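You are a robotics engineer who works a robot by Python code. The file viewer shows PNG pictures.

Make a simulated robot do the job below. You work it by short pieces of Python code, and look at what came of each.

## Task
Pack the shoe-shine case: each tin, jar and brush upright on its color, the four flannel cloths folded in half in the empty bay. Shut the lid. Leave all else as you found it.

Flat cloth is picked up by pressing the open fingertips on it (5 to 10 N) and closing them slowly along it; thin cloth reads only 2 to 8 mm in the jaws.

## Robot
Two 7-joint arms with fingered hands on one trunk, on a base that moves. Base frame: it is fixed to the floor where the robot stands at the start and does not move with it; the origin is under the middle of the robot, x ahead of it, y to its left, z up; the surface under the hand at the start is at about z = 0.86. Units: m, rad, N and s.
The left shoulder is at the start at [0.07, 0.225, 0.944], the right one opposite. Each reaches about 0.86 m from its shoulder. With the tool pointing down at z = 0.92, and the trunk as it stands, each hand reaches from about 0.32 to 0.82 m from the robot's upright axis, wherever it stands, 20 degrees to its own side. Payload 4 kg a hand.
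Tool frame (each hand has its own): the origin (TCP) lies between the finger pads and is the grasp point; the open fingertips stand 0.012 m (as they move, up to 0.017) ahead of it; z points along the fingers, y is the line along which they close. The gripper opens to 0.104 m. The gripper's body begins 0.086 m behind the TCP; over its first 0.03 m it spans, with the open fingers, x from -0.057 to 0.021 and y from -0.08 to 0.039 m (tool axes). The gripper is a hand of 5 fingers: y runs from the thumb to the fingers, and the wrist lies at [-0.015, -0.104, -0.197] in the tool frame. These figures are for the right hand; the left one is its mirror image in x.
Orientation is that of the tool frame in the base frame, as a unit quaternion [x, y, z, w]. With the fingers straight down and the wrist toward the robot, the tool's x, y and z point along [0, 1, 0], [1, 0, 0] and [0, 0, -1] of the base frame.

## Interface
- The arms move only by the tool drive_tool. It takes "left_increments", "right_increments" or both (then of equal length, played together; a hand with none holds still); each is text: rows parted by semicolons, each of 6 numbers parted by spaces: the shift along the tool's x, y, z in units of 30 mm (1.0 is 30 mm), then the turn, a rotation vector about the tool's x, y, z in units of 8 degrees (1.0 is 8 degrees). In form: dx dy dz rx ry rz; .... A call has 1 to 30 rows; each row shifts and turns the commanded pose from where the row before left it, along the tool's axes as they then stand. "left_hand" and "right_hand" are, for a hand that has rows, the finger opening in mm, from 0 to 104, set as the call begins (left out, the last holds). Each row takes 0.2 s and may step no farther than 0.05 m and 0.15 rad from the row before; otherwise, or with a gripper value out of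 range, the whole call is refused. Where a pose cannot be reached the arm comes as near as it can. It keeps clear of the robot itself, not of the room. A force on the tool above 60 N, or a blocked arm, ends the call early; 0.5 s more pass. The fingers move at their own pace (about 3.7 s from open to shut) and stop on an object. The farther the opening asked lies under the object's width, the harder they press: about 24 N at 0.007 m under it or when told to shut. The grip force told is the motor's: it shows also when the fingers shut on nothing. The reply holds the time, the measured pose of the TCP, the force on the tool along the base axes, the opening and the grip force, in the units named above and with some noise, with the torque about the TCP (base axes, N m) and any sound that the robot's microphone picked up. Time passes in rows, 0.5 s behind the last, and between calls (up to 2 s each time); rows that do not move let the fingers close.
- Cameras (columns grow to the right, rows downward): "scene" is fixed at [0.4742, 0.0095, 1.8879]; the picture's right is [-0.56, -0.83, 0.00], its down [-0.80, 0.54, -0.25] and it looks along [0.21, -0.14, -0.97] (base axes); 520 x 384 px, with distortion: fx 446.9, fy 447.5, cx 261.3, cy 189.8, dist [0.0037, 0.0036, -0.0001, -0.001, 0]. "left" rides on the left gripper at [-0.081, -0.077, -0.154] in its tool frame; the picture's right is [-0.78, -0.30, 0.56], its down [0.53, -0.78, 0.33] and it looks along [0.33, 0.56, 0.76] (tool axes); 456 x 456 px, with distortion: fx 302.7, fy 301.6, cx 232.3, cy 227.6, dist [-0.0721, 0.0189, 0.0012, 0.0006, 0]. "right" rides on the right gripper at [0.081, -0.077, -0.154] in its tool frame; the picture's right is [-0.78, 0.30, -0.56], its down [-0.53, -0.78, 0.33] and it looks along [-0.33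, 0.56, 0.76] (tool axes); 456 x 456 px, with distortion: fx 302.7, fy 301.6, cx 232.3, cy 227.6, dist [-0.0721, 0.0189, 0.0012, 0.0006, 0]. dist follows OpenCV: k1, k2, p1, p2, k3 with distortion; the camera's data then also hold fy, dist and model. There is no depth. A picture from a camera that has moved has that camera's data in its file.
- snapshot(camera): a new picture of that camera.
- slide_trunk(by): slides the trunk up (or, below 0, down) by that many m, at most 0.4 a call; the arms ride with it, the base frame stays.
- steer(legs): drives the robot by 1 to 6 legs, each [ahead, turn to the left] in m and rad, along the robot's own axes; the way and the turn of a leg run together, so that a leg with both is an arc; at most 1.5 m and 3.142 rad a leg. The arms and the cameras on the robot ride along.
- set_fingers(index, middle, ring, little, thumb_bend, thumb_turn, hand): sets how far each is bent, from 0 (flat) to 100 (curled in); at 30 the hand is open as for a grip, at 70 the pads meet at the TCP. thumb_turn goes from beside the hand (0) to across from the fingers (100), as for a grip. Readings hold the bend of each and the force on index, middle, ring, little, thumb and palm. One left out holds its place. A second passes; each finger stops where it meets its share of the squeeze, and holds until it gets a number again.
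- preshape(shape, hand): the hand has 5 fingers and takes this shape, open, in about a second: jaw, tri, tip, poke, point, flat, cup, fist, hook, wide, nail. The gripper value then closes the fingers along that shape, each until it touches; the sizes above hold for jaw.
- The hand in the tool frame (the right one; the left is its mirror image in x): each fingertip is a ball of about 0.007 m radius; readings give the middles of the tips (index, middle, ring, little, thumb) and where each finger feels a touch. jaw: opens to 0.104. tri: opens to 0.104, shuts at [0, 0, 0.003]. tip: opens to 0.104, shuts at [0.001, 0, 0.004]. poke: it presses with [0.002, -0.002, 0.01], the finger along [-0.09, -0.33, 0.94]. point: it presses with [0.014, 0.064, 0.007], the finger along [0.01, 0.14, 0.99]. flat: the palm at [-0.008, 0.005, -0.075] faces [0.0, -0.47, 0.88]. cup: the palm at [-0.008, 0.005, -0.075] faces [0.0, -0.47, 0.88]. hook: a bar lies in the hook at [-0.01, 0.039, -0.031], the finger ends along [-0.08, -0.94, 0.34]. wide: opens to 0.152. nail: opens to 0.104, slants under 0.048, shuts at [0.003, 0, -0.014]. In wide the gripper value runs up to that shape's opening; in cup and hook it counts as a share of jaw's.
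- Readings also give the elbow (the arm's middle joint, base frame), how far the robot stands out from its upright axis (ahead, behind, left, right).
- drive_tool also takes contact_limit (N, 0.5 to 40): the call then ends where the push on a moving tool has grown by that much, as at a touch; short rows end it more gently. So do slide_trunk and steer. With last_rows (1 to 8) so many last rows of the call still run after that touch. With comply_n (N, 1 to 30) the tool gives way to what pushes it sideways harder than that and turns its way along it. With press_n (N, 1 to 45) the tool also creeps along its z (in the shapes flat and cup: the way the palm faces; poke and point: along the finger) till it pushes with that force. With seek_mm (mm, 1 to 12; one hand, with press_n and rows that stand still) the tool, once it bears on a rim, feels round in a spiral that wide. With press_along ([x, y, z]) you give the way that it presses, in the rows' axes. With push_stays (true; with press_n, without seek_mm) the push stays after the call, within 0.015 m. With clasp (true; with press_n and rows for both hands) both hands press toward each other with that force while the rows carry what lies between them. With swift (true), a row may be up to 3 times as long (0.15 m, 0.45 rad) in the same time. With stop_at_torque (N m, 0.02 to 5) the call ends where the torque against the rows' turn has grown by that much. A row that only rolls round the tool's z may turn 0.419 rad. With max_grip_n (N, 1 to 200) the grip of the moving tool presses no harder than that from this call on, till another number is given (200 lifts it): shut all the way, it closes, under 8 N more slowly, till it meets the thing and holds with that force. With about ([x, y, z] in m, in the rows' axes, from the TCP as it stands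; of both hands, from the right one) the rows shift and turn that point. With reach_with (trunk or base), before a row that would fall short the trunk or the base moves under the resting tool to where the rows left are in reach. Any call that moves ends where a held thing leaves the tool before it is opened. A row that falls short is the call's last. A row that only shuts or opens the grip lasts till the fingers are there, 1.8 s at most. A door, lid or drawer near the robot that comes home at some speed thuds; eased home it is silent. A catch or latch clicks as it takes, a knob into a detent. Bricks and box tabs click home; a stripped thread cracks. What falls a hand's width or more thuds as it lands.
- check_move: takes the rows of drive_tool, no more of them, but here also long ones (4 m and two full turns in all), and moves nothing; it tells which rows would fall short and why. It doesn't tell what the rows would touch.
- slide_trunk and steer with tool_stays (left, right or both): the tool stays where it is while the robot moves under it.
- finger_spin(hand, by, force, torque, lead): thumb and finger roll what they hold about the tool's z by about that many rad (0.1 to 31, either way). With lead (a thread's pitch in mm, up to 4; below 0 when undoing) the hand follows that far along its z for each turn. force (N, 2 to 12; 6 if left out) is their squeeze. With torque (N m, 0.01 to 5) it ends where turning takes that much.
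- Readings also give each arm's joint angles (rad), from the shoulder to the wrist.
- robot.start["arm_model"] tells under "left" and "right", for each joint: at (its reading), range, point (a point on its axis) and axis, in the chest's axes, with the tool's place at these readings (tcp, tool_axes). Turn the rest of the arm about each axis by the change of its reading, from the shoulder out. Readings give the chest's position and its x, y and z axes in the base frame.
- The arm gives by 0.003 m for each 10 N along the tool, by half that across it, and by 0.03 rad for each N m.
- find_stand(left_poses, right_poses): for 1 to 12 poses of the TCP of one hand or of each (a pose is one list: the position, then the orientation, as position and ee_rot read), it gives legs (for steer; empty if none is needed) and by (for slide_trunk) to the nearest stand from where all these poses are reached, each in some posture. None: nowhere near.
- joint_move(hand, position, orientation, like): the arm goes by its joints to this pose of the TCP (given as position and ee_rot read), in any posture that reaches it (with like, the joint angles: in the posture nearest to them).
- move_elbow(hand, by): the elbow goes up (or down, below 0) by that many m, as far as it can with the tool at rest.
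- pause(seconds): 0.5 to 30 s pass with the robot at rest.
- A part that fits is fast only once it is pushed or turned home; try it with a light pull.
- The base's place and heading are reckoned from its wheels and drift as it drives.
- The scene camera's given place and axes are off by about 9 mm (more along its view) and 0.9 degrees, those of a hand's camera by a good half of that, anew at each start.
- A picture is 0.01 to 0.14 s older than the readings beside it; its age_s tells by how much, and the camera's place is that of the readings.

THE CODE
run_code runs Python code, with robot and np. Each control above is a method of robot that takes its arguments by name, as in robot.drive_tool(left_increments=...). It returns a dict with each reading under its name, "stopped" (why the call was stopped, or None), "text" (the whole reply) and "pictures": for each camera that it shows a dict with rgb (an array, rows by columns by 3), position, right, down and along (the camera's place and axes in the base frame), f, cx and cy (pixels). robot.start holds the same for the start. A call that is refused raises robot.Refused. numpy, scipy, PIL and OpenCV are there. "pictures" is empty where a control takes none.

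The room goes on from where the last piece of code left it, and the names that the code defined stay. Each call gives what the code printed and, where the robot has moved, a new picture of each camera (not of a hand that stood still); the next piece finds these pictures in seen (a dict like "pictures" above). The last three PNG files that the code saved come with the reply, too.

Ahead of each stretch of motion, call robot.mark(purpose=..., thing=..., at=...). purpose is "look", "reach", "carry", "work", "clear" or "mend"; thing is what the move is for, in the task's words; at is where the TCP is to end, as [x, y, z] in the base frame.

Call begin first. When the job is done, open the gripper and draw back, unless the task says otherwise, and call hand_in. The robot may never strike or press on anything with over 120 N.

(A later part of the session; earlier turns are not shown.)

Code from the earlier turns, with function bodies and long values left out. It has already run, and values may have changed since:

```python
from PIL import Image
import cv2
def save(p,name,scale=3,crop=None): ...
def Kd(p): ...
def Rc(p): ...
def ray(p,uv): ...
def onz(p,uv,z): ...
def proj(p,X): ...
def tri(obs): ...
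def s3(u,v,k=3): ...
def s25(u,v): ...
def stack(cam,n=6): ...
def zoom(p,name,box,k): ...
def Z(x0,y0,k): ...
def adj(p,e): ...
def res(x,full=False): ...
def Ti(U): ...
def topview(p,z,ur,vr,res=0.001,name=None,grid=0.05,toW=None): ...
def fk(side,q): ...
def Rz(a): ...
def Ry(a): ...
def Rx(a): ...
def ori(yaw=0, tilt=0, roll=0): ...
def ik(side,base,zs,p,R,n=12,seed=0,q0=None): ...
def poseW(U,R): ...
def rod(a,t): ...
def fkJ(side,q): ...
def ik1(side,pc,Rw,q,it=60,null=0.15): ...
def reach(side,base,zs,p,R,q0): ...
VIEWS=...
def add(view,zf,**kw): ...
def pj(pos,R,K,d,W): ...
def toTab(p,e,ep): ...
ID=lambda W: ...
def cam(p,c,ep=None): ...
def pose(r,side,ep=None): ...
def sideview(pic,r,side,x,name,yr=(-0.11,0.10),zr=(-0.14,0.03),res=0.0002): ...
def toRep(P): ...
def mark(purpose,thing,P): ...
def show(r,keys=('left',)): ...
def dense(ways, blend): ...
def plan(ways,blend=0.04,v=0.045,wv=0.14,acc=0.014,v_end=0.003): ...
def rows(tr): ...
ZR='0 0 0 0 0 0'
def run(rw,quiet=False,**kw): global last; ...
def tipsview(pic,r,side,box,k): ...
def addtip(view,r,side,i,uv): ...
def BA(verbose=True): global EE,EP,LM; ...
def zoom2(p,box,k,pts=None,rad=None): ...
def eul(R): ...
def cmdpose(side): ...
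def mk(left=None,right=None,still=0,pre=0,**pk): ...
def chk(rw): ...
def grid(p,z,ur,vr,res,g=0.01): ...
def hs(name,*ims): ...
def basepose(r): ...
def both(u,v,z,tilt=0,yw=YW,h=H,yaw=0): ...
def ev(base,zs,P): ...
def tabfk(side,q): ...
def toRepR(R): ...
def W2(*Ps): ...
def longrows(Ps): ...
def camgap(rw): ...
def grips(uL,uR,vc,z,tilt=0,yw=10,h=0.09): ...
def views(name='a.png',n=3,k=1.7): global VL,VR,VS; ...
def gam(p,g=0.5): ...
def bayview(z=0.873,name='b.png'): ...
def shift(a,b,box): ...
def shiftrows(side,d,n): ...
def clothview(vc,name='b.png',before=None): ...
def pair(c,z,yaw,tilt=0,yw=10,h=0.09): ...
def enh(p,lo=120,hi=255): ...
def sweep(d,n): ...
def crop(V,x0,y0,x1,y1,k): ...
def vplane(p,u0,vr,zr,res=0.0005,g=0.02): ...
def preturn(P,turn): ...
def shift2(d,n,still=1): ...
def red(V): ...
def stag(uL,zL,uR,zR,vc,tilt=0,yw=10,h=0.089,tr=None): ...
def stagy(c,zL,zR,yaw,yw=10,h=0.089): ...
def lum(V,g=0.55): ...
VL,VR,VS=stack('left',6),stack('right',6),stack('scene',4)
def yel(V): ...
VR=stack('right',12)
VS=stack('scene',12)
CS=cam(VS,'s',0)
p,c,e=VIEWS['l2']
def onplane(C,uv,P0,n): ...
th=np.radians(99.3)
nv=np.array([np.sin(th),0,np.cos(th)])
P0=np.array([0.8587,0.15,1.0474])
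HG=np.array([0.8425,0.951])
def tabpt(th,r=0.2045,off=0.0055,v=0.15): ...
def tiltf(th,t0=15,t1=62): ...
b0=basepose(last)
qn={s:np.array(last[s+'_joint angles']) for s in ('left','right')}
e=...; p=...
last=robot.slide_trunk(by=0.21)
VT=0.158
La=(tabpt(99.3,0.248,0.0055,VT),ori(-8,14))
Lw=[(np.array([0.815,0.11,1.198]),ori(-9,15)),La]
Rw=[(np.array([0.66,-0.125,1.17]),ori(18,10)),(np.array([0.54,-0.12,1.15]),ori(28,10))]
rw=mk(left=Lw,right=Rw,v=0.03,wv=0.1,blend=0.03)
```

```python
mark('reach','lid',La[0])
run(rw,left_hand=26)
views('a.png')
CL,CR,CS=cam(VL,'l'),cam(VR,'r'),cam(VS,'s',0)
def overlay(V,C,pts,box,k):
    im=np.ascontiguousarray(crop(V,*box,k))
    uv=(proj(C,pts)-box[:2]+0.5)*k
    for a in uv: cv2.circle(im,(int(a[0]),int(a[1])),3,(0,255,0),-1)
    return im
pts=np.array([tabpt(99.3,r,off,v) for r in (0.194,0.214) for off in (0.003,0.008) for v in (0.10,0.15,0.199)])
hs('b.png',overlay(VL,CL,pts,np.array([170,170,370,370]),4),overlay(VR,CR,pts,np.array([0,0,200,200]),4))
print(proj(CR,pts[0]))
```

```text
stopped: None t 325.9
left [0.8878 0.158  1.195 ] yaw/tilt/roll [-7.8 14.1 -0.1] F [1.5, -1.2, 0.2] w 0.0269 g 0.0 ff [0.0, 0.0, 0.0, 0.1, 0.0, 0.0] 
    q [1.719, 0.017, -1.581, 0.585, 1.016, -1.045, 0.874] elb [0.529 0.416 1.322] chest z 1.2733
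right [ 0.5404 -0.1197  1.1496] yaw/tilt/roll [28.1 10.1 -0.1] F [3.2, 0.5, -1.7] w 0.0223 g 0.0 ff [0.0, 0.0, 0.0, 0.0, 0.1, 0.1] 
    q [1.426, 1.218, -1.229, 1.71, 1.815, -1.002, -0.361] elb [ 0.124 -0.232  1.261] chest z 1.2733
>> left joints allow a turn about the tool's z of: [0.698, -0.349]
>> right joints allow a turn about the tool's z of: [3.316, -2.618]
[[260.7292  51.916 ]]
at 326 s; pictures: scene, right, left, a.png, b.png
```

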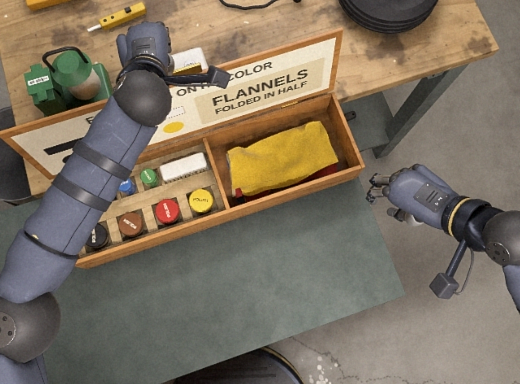

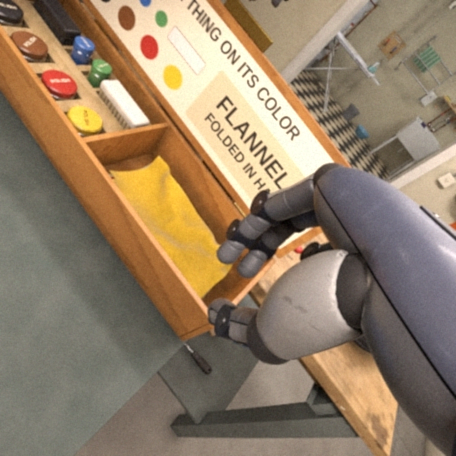

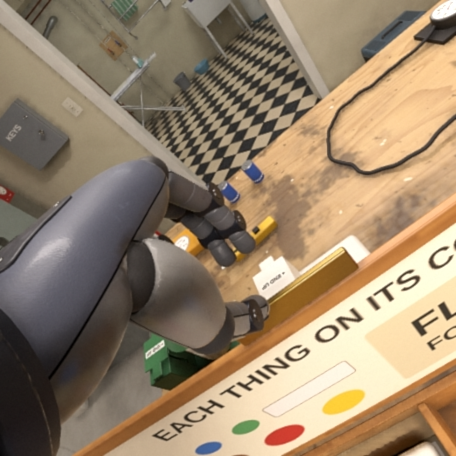

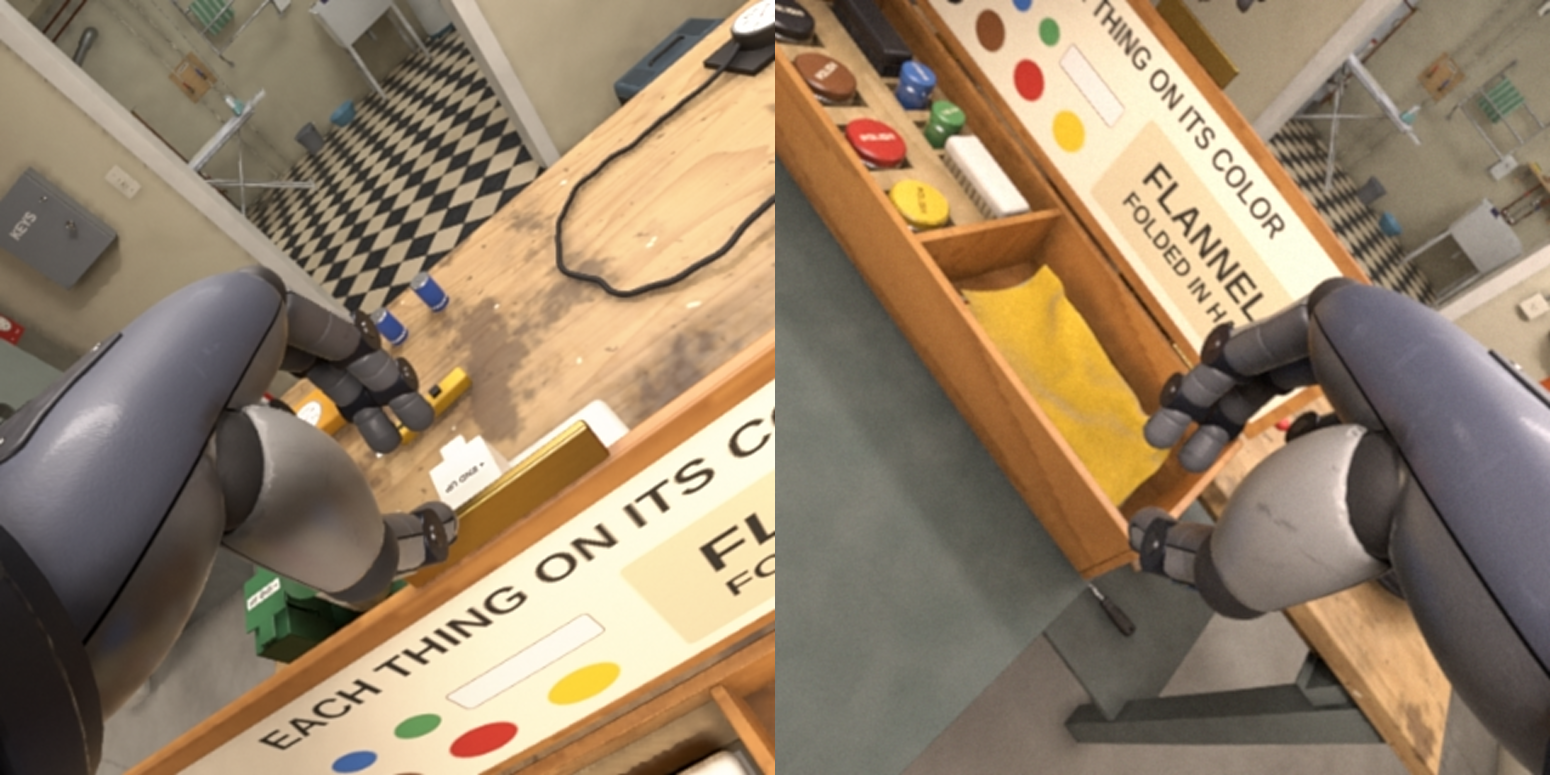

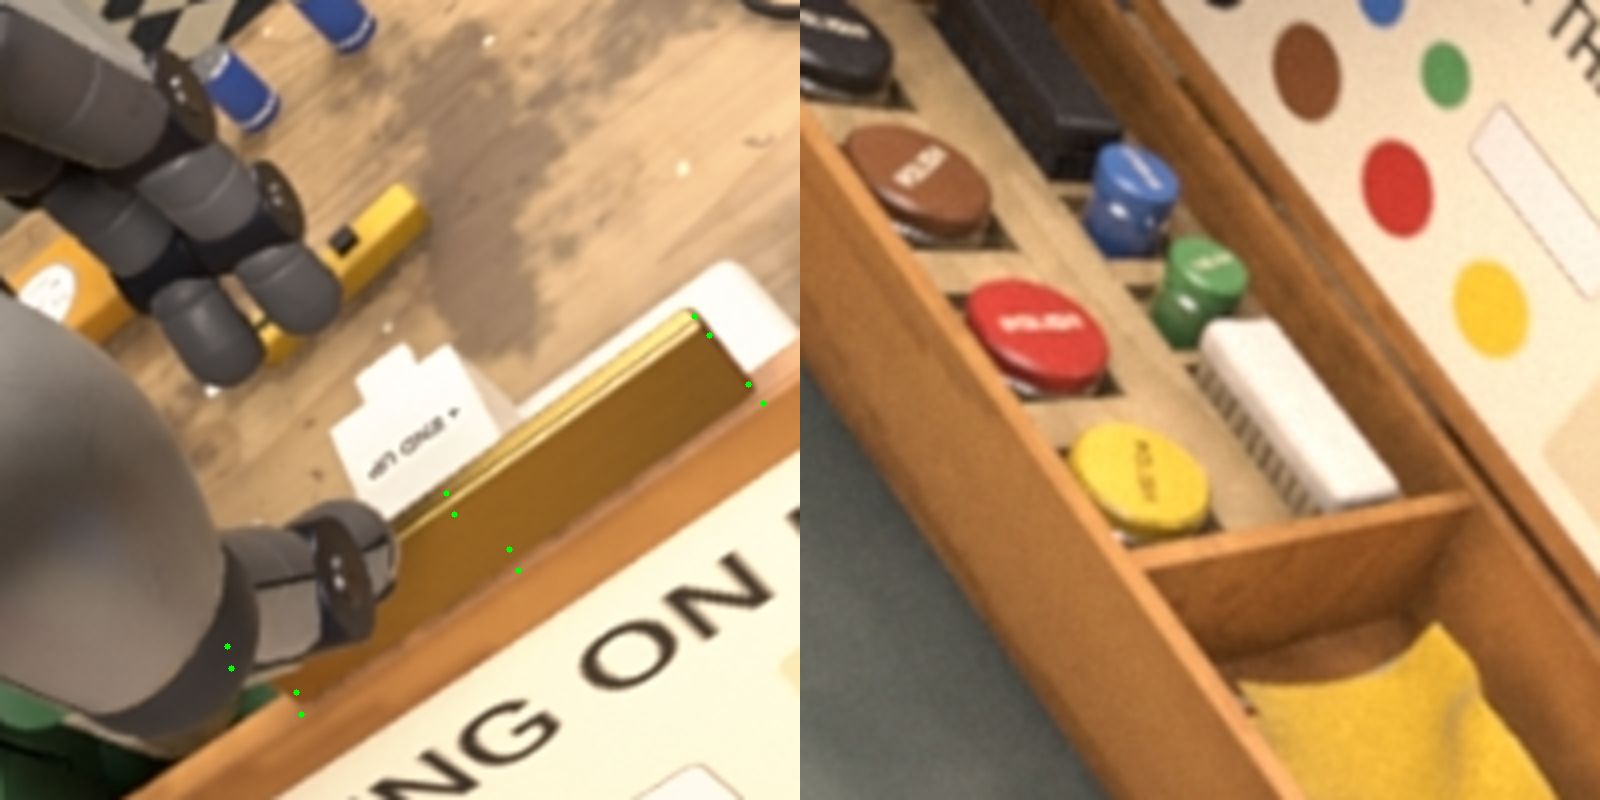

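```python
zoom(VR,'a.png',(215,0,295,70),10)
print(tri([(CL,(344.5,250.7)),(CR,(272,43)),(CS,(199.7,64.2))]),tri([(CL,(358.2,265.7)),(CR,(264.7,51.8)),(CS,(201.7,71))]))
print(tabpt(99.3,0.214,0.003,0.1),tabpt(99.3,0.194,0.003,0.1))
r2=((0.62,0.87),(-0.2,0.22))
hs('b.png',*[grid(cam(V,c,ep),0.949,*r2,0.0005,0.02) for V,c,ep in ((VR,'r',None),(VS,'s',0))])
```

```text
(array([0.8839, 0.0996, 1.1603]), [0.0006, 0.0015, 0.0009]) (array([0.879 , 0.0987, 1.145 ]), [0.0006, 0.0024, 0.0018])
[0.88   0.1    1.1617] [0.8768 0.1    1.142 ]
at 326 s; pictures: a.png, b.png
```

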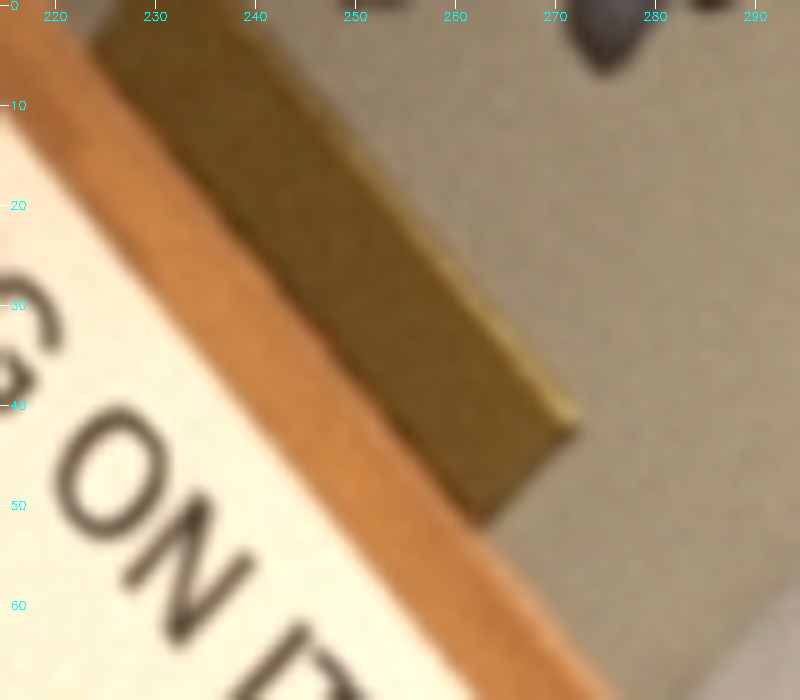

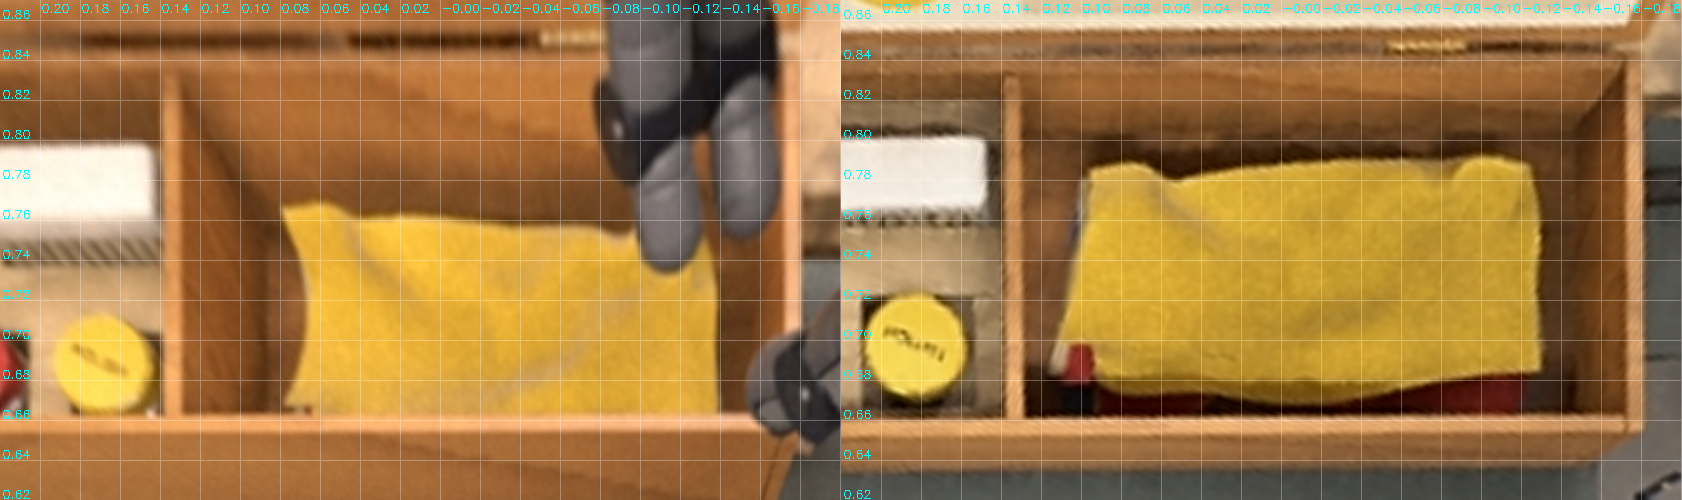

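```python
HG=np.array([0.8435,0.951]);OFF=0.0078
def lidpose(th):
    tau=np.interp(th,[0,15,40,70,99.3],[63,58,47,30,14]);r=np.interp(th,[0,99.3],[0.201,0.205])
    off=np.interp(th,[0,99.3],[0.0068,OFF])
    return (tabpt(th,r,off,VT),ori(np.interp(th,[0,99.3],[-6,-8]),tau))
arc=[lidpose(t) for t in (99.3,90,80,70,60,50,40,30,20,10,0)]
tr=[cmdpose('left')]+arc
print(robot.check_move(left_increments='; '.join(rows(tr)))['text'].split('\n')[:3])
rw=mk(left=[(tabpt(99.3,0.232,OFF,VT),ori(-8,14)),arc[0]],v=0.009,blend=0.005)
chk(rw)
mark('reach','lid',arc[0][0])
run(rw)
views('a.png')
```

```text
['every row is in reach', 'left fingertips at the last pose, as now bent (base frame): [[0.677, -0.021, 0.974], [0.681, -0.006, 0.974], [0.627, 0.032, 0.976], [0.624, 0.045, 0.978], [0.661, -0.007, 0.938]]']
6 rows; ['every row is in reach']
stopped: None t 327.4
left [0.8851 0.159  1.1523] yaw/tilt/roll [-7.8 14.2 -0.2] F [0.7, -0.4, 1.0] w 0.0269 g 0.0 ff [0.0, 0.1, 0.1, 0.0, 0.0, 0.0] 
    q [1.679, 0.056, -1.662, 0.675, 1.004, -1.005, 0.981] elb [0.534 0.428 1.306] chest z 1.2714
>> left joints allow a turn about the tool's z of: [0.873, -0.349]
at 327 s; pictures: scene, left, a.png
```

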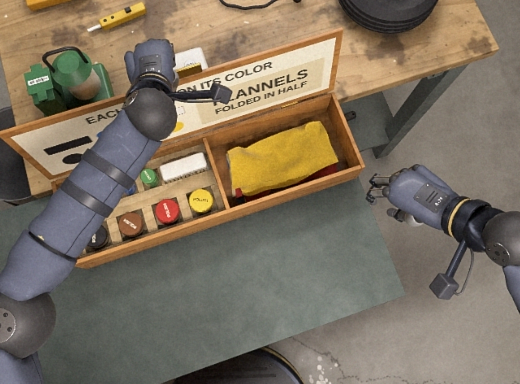

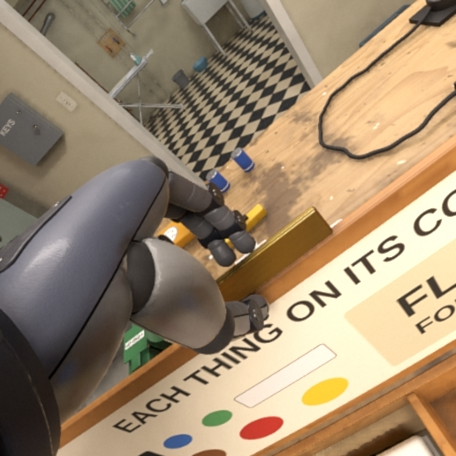

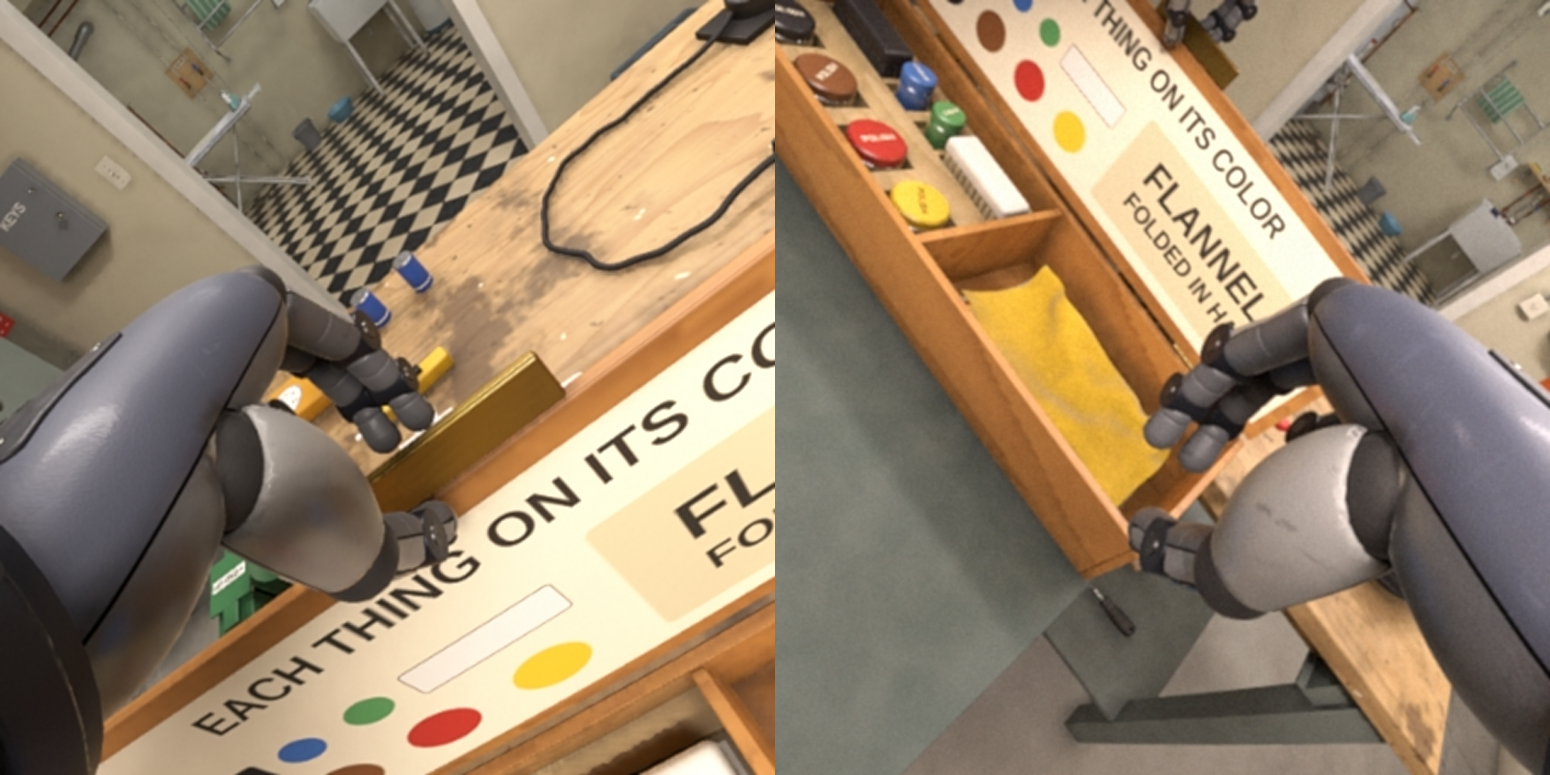

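```python
seg=[lidpose(t) for t in np.arange(96,54,-3.0)]
rw=mk(left=seg,v=0.013,wv=0.06,blend=0.004,acc=0.003,v_end=0.006,pre=1)
chk(rw)
mark('work','lid',seg[-1][0])
run(rw,left_hand=16,max_grip_n=8)
print(last['left_fingertips'])
views('a.png')
```

```text
15 rows; ['every row is in reach']
stopped: None t 331.3
left [0.7387 0.1583 1.126 ] yaw/tilt/roll [-7.3 37.2 -0.2] F [0.2, -0.8, 1.4] w 0.0149 g 0.0 ff [0.0, 0.0, 0.1, 0.0, 0.7, 0.0] 
    q [1.684, 0.274, -1.873, 1.67, 0.342, -1.463, 1.836] elb [0.548 0.5   1.303] chest z 1.2727
>> left_touch: [-, -, -, -, [0.0014, -0.0098, 0.0042]]
>> left joints allow a turn about the tool's z of: [1.396, -1.745]
[[-0.0095, 0.0146, 0.0038], [0.009, 0.0142, 0.0035], [0.0253, -0.008, -0.0547], [0.0369, -0.0081, -0.0622], [0.0003, -0.0161, 0.002]]
at 331 s; pictures: scene, left, a.png
```

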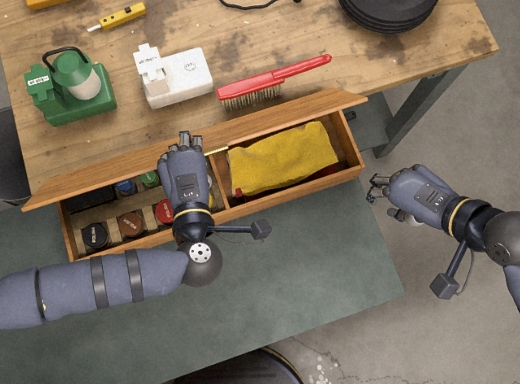

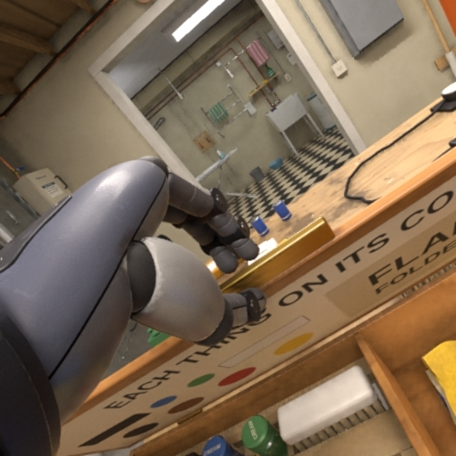

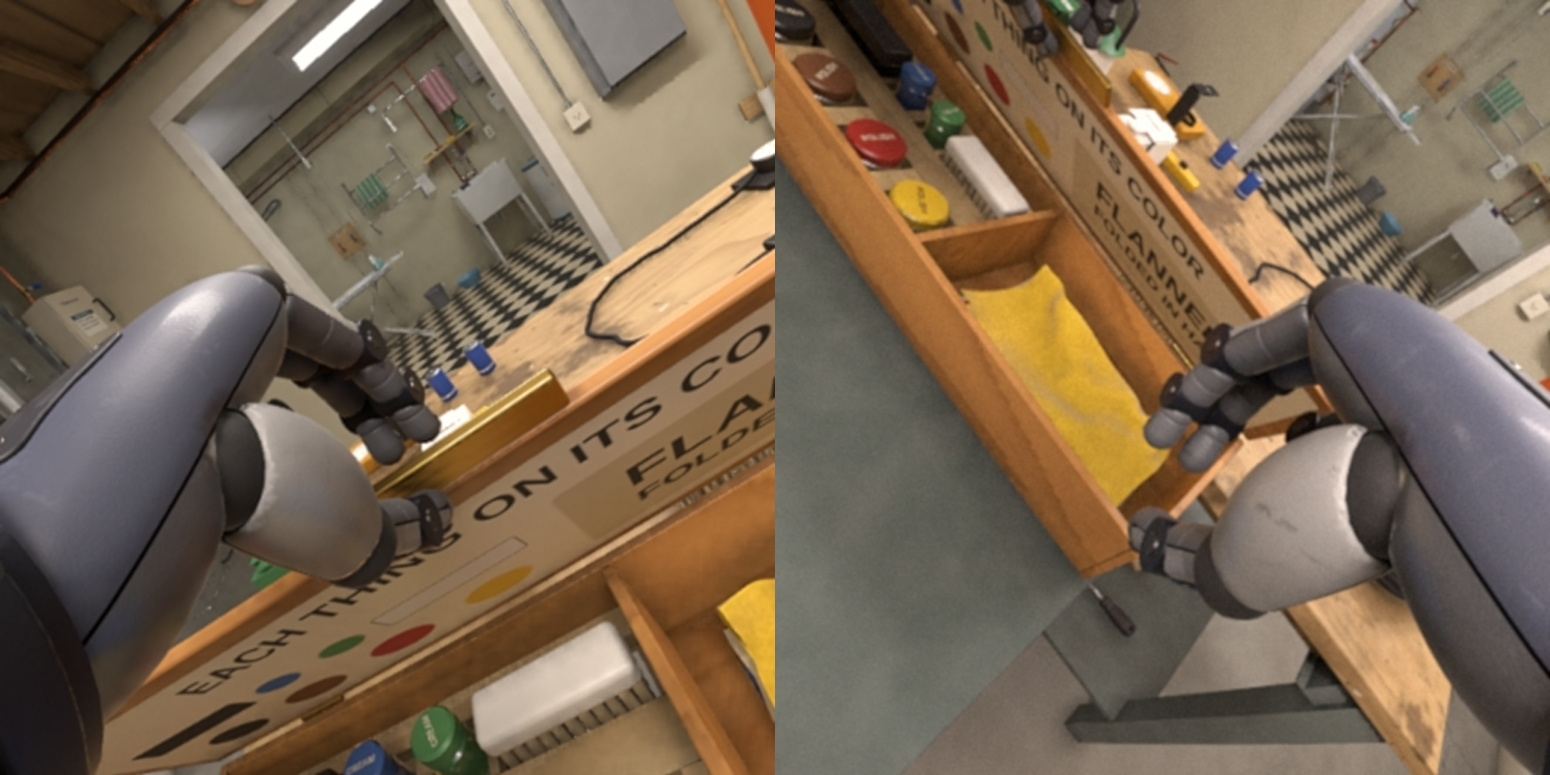

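```python
seg=[lidpose(t) for t in np.arange(54,5.9,-3.0)]
rw=mk(left=seg,v=0.013,wv=0.06,blend=0.004,acc=0.003,v_end=0.003)
chk(rw)
mark('work','lid',seg[-1][0])
run(rw)
print(last['left_fingertips'])
views('a.png')
```

```text
17 rows; ['every row is in reach']
stopped: None t 335.1
left [0.6442 0.1581 0.979 ] yaw/tilt/roll [-6.4 61.1  0.2] F [0.7, -0.3, -1.1] w 0.0144 g 0.0 ff [0.0, 0.0, 0.0, 0.1, 1.8, 0.1] 
    q [1.077, 0.147, -1.93, 1.564, -0.574, -1.84, 1.936] elb [0.502 0.47  1.11 ] chest z 1.2721
>> left_touch: [-, -, -, -, [-0.0002, -0.0121, -0.0051]]
>> left joints allow a turn about the tool's z of: [2.443, -1.396]
[[-0.0095, 0.0146, 0.0038], [0.009, 0.0142, 0.0035], [0.0253, -0.008, -0.0547], [0.0369, -0.0081, -0.0622], [0.0, -0.0163, 0.0029]]
at 335 s; pictures: scene, left, a.png
```

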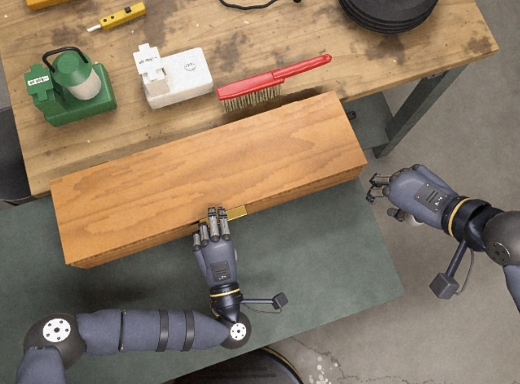

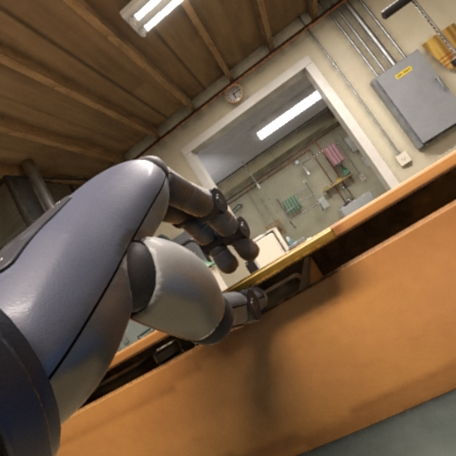

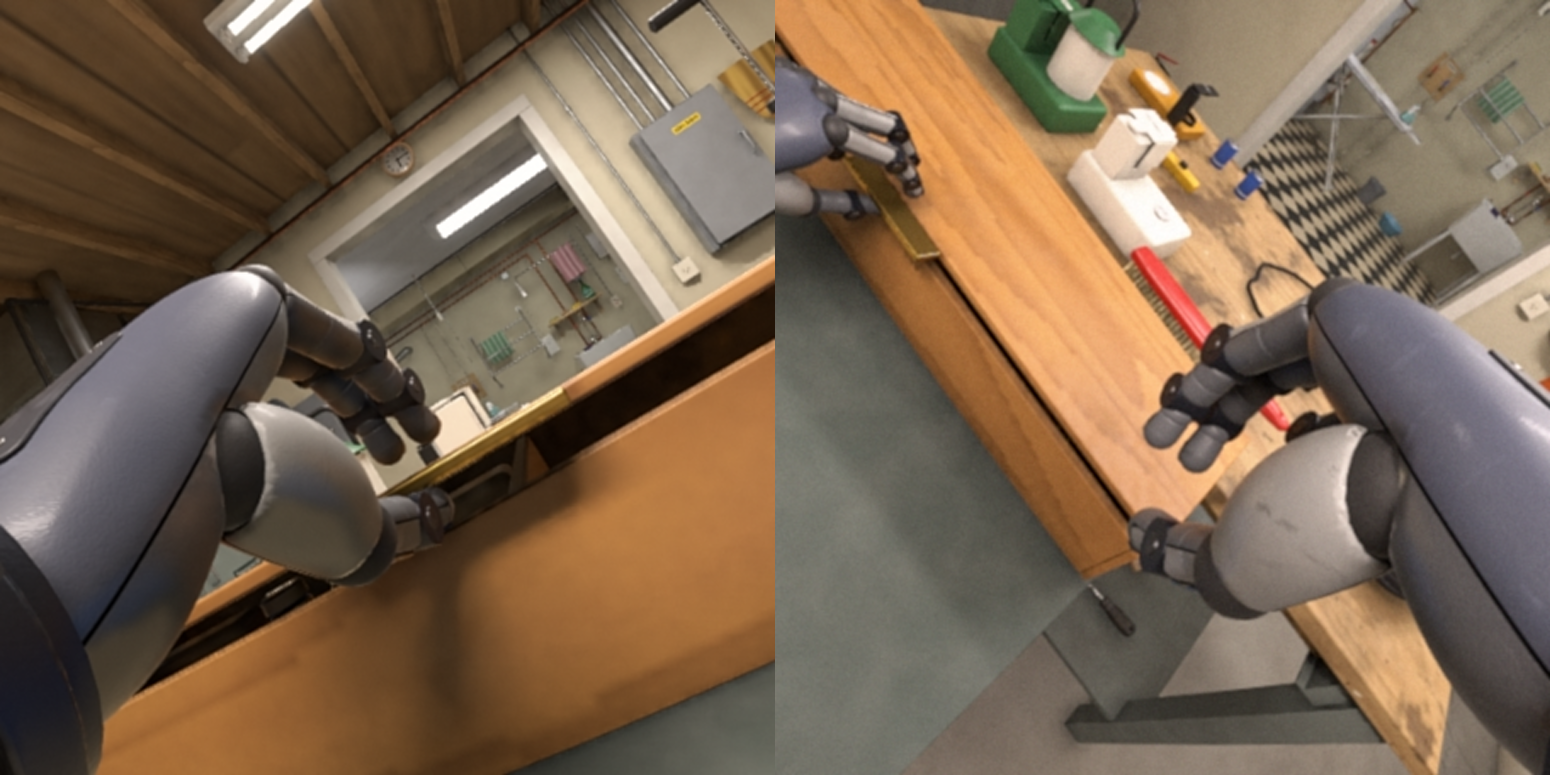

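```python
E=lidpose(0);E=(E[0]+[0,0,-0.0025],E[1])
rw=mk(left=[lidpose(3),E],v=0.003,wv=0.03,blend=0.003,v_end=0.0015)
chk(rw)
mark('work','lid',E[0])
run(rw,contact_limit=8)
print(last['left_fingertips'])
views('a.png')
Image.fromarray(crop(gam(VL,.8),180,180,400,360,5)).save('b.png')
```

```text
8 rows; ['every row is in reach']
stopped: None t 337.1
left [0.642  0.158  0.9561] yaw/tilt/roll [-6.5 63.1  0.5] F [1.1, 1.6, 2.1] w 0.0161 g 0.1 ff [0.2, 0.3, 0.0, 0.1, 0.0, 0.1] 
    q [0.867, 0.164, -1.745, 1.473, -0.834, -1.721, 1.848] elb [0.467 0.486 1.057] chest z 1.2719
>> left joints allow a turn about the tool's z of: [3.491, -1.396]
>> heard: thud
[[-0.0095, 0.0146, 0.0038], [0.009, 0.0142, 0.0035], [0.0253, -0.008, -0.0547], [0.0369, -0.0081, -0.0622], [0.0, -0.0163, 0.0029]]
at 337 s; pictures: scene, left, a.png, b.png
```

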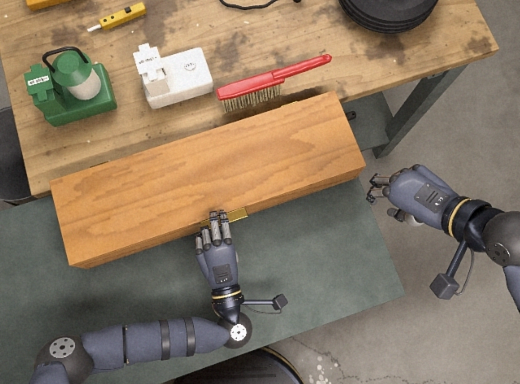

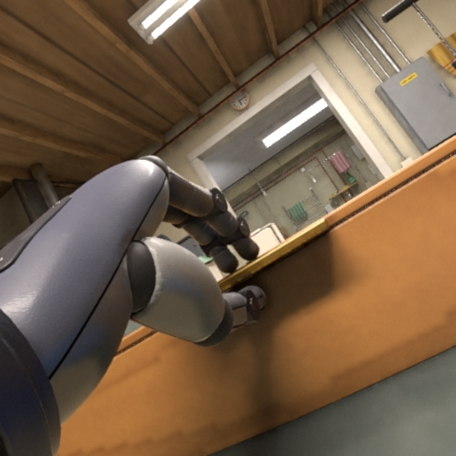

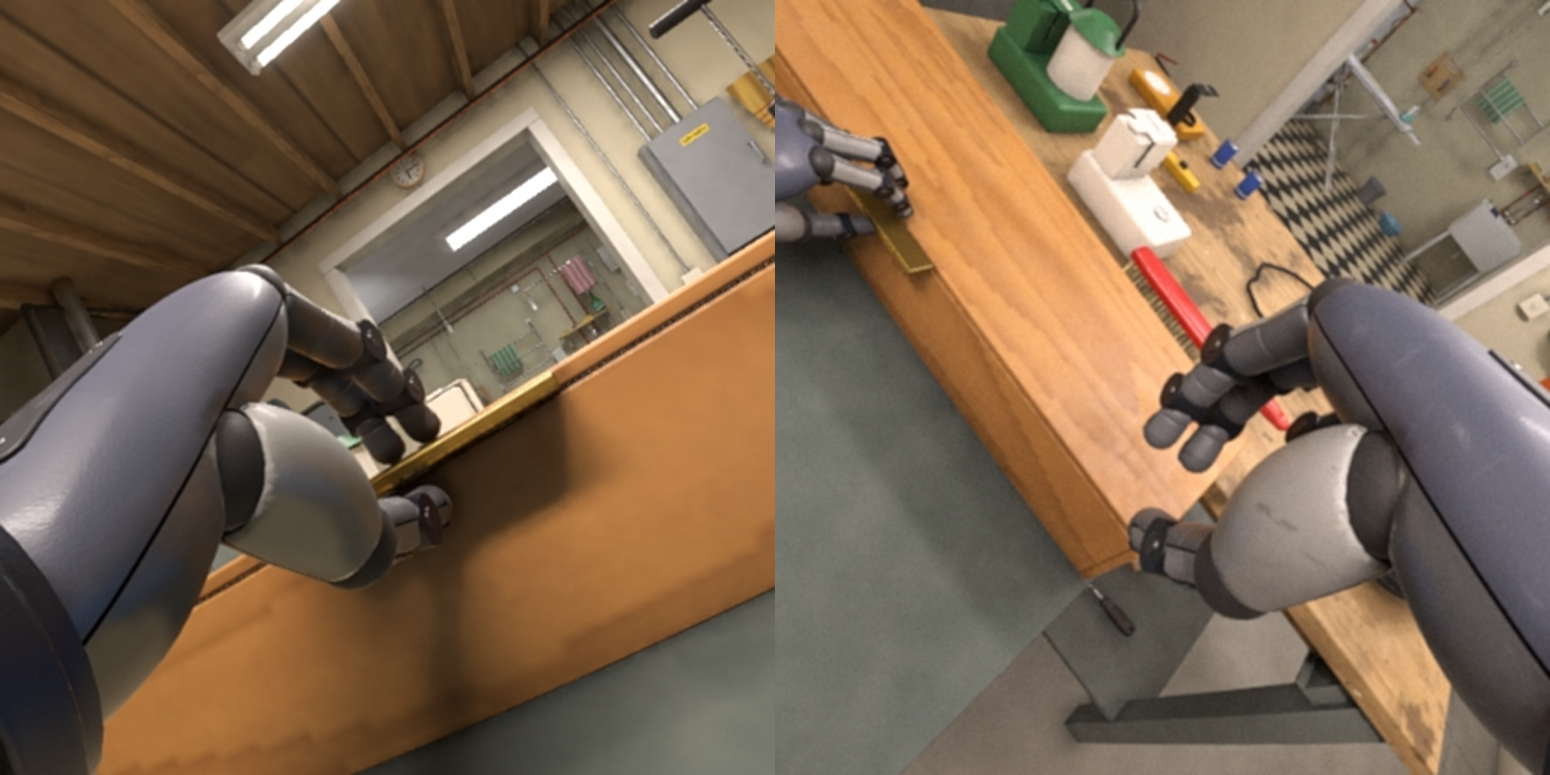

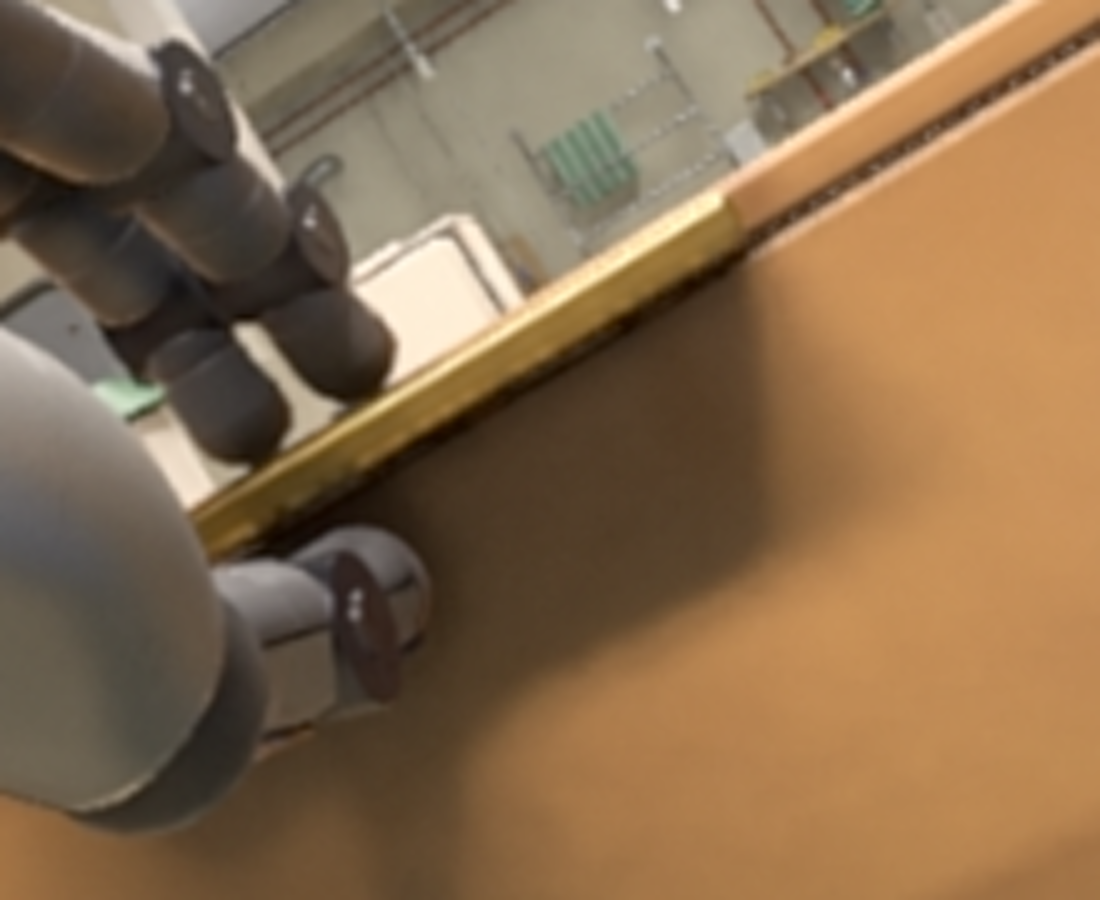

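```python
Lw=[(np.array([0.60,0.160,0.960]),ori(-6,62)),(np.array([0.555,0.168,0.99]),ori(-6,55)),(np.array([0.52,0.18,1.06]),ori(-6,42))]
rw=mk(left=Lw,v=0.014,wv=0.06,blend=0.02,acc=0.004)
n=len(rw['left']);rw['right']=[ZR]*n
chk(rw);print(camgap(rw))
mark('clear','lid',Lw[-1][0])
run(rw,left_hand=90,right_hand=90)
views('a.png')
VS=stack('scene',8)
S0=VIEWS['s'][0]
hs('b.png',crop(S0,0,0,520,384,1.6),crop(VS,0,0,520,384,1.6))
```

```text
15 rows; ['every row is in reach']
0.286
stopped: None t 340.6
left [0.5199 0.1797 1.0602] yaw/tilt/roll [-6.3 42.   0.4] F [1.9, -0.4, -0.9] w 0.0914 g 0.1 ff [0.1, 0.0, 0.1, 0.0, 0.0, 0.0] 
    q [0.494, 0.063, -1.248, 2.112, -0.909, -1.817, 1.026] elb [0.376 0.48  0.985] chest z 1.2727
right [ 0.54   -0.1198  1.1497] yaw/tilt/roll [28.1 10.1 -0.1] F [1.8, 0.7, -2.5] w 0.0895 g 0.1 ff [0.1, 0.0, 0.1, 0.0, 0.1, 0.0] 
    q [1.468, 1.223, -1.279, 1.71, 1.833, -0.988, -0.365] elb [ 0.123 -0.232  1.265] chest z 1.2727
>> left joints allow a turn about the tool's z of: [5.411, -0.349]
>> right joints allow a turn about the tool's z of: [3.316, -2.618]
at 341 s; pictures: scene, right, left, a.png, b.png
```

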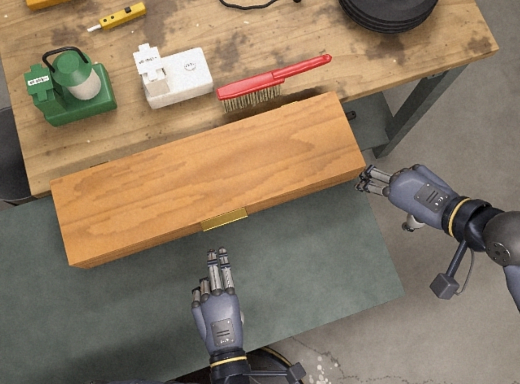

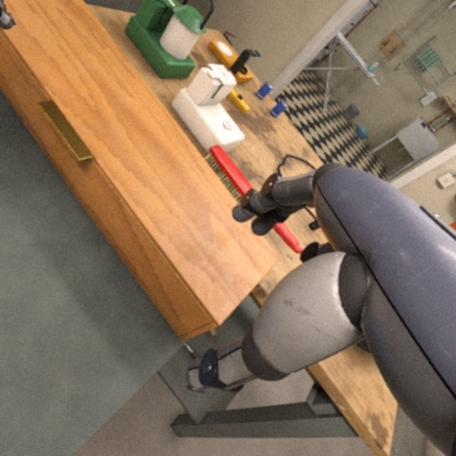

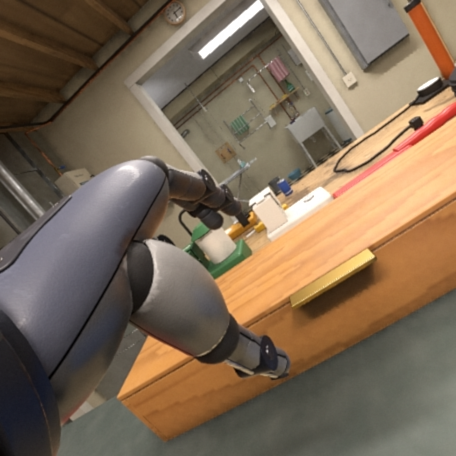

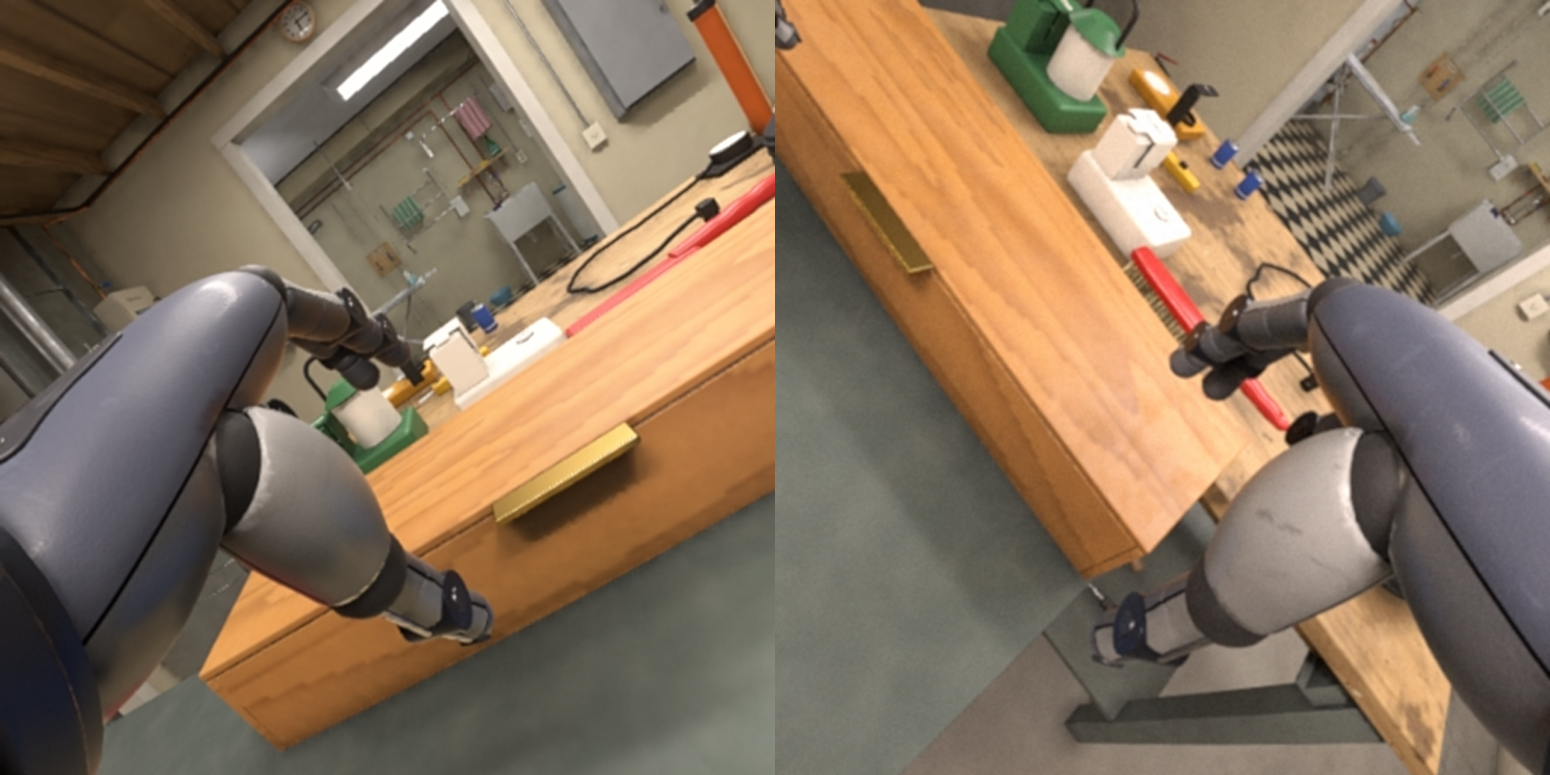

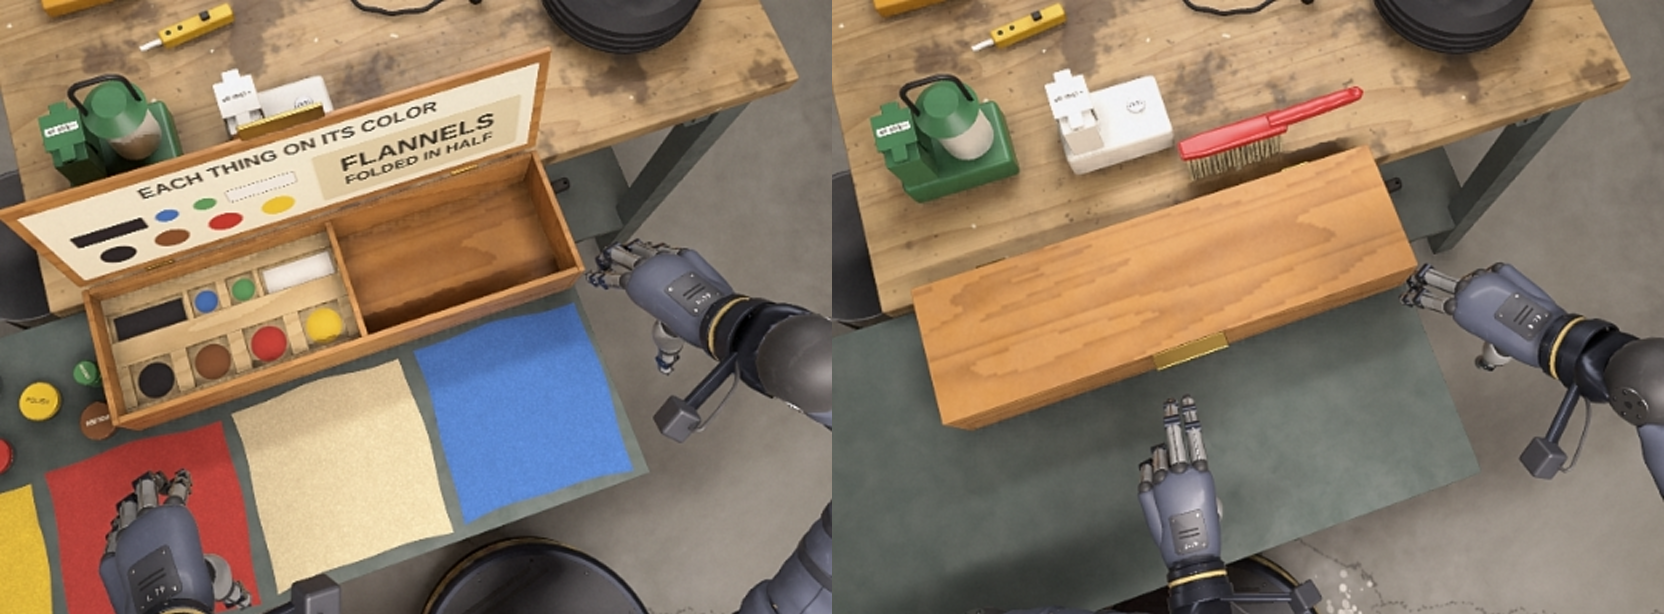

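```python
VR,VL=stack('right',10),stack('left',10)
zoom(VR,'a.png',(165,240,300,350),8);zoom(VS,'b.png',(310,80,380,185),8);zoom(VL,'c.png',(100,330,230,450),8)
```

```text
at 341 s; pictures: a.png, b.png, c.png
```

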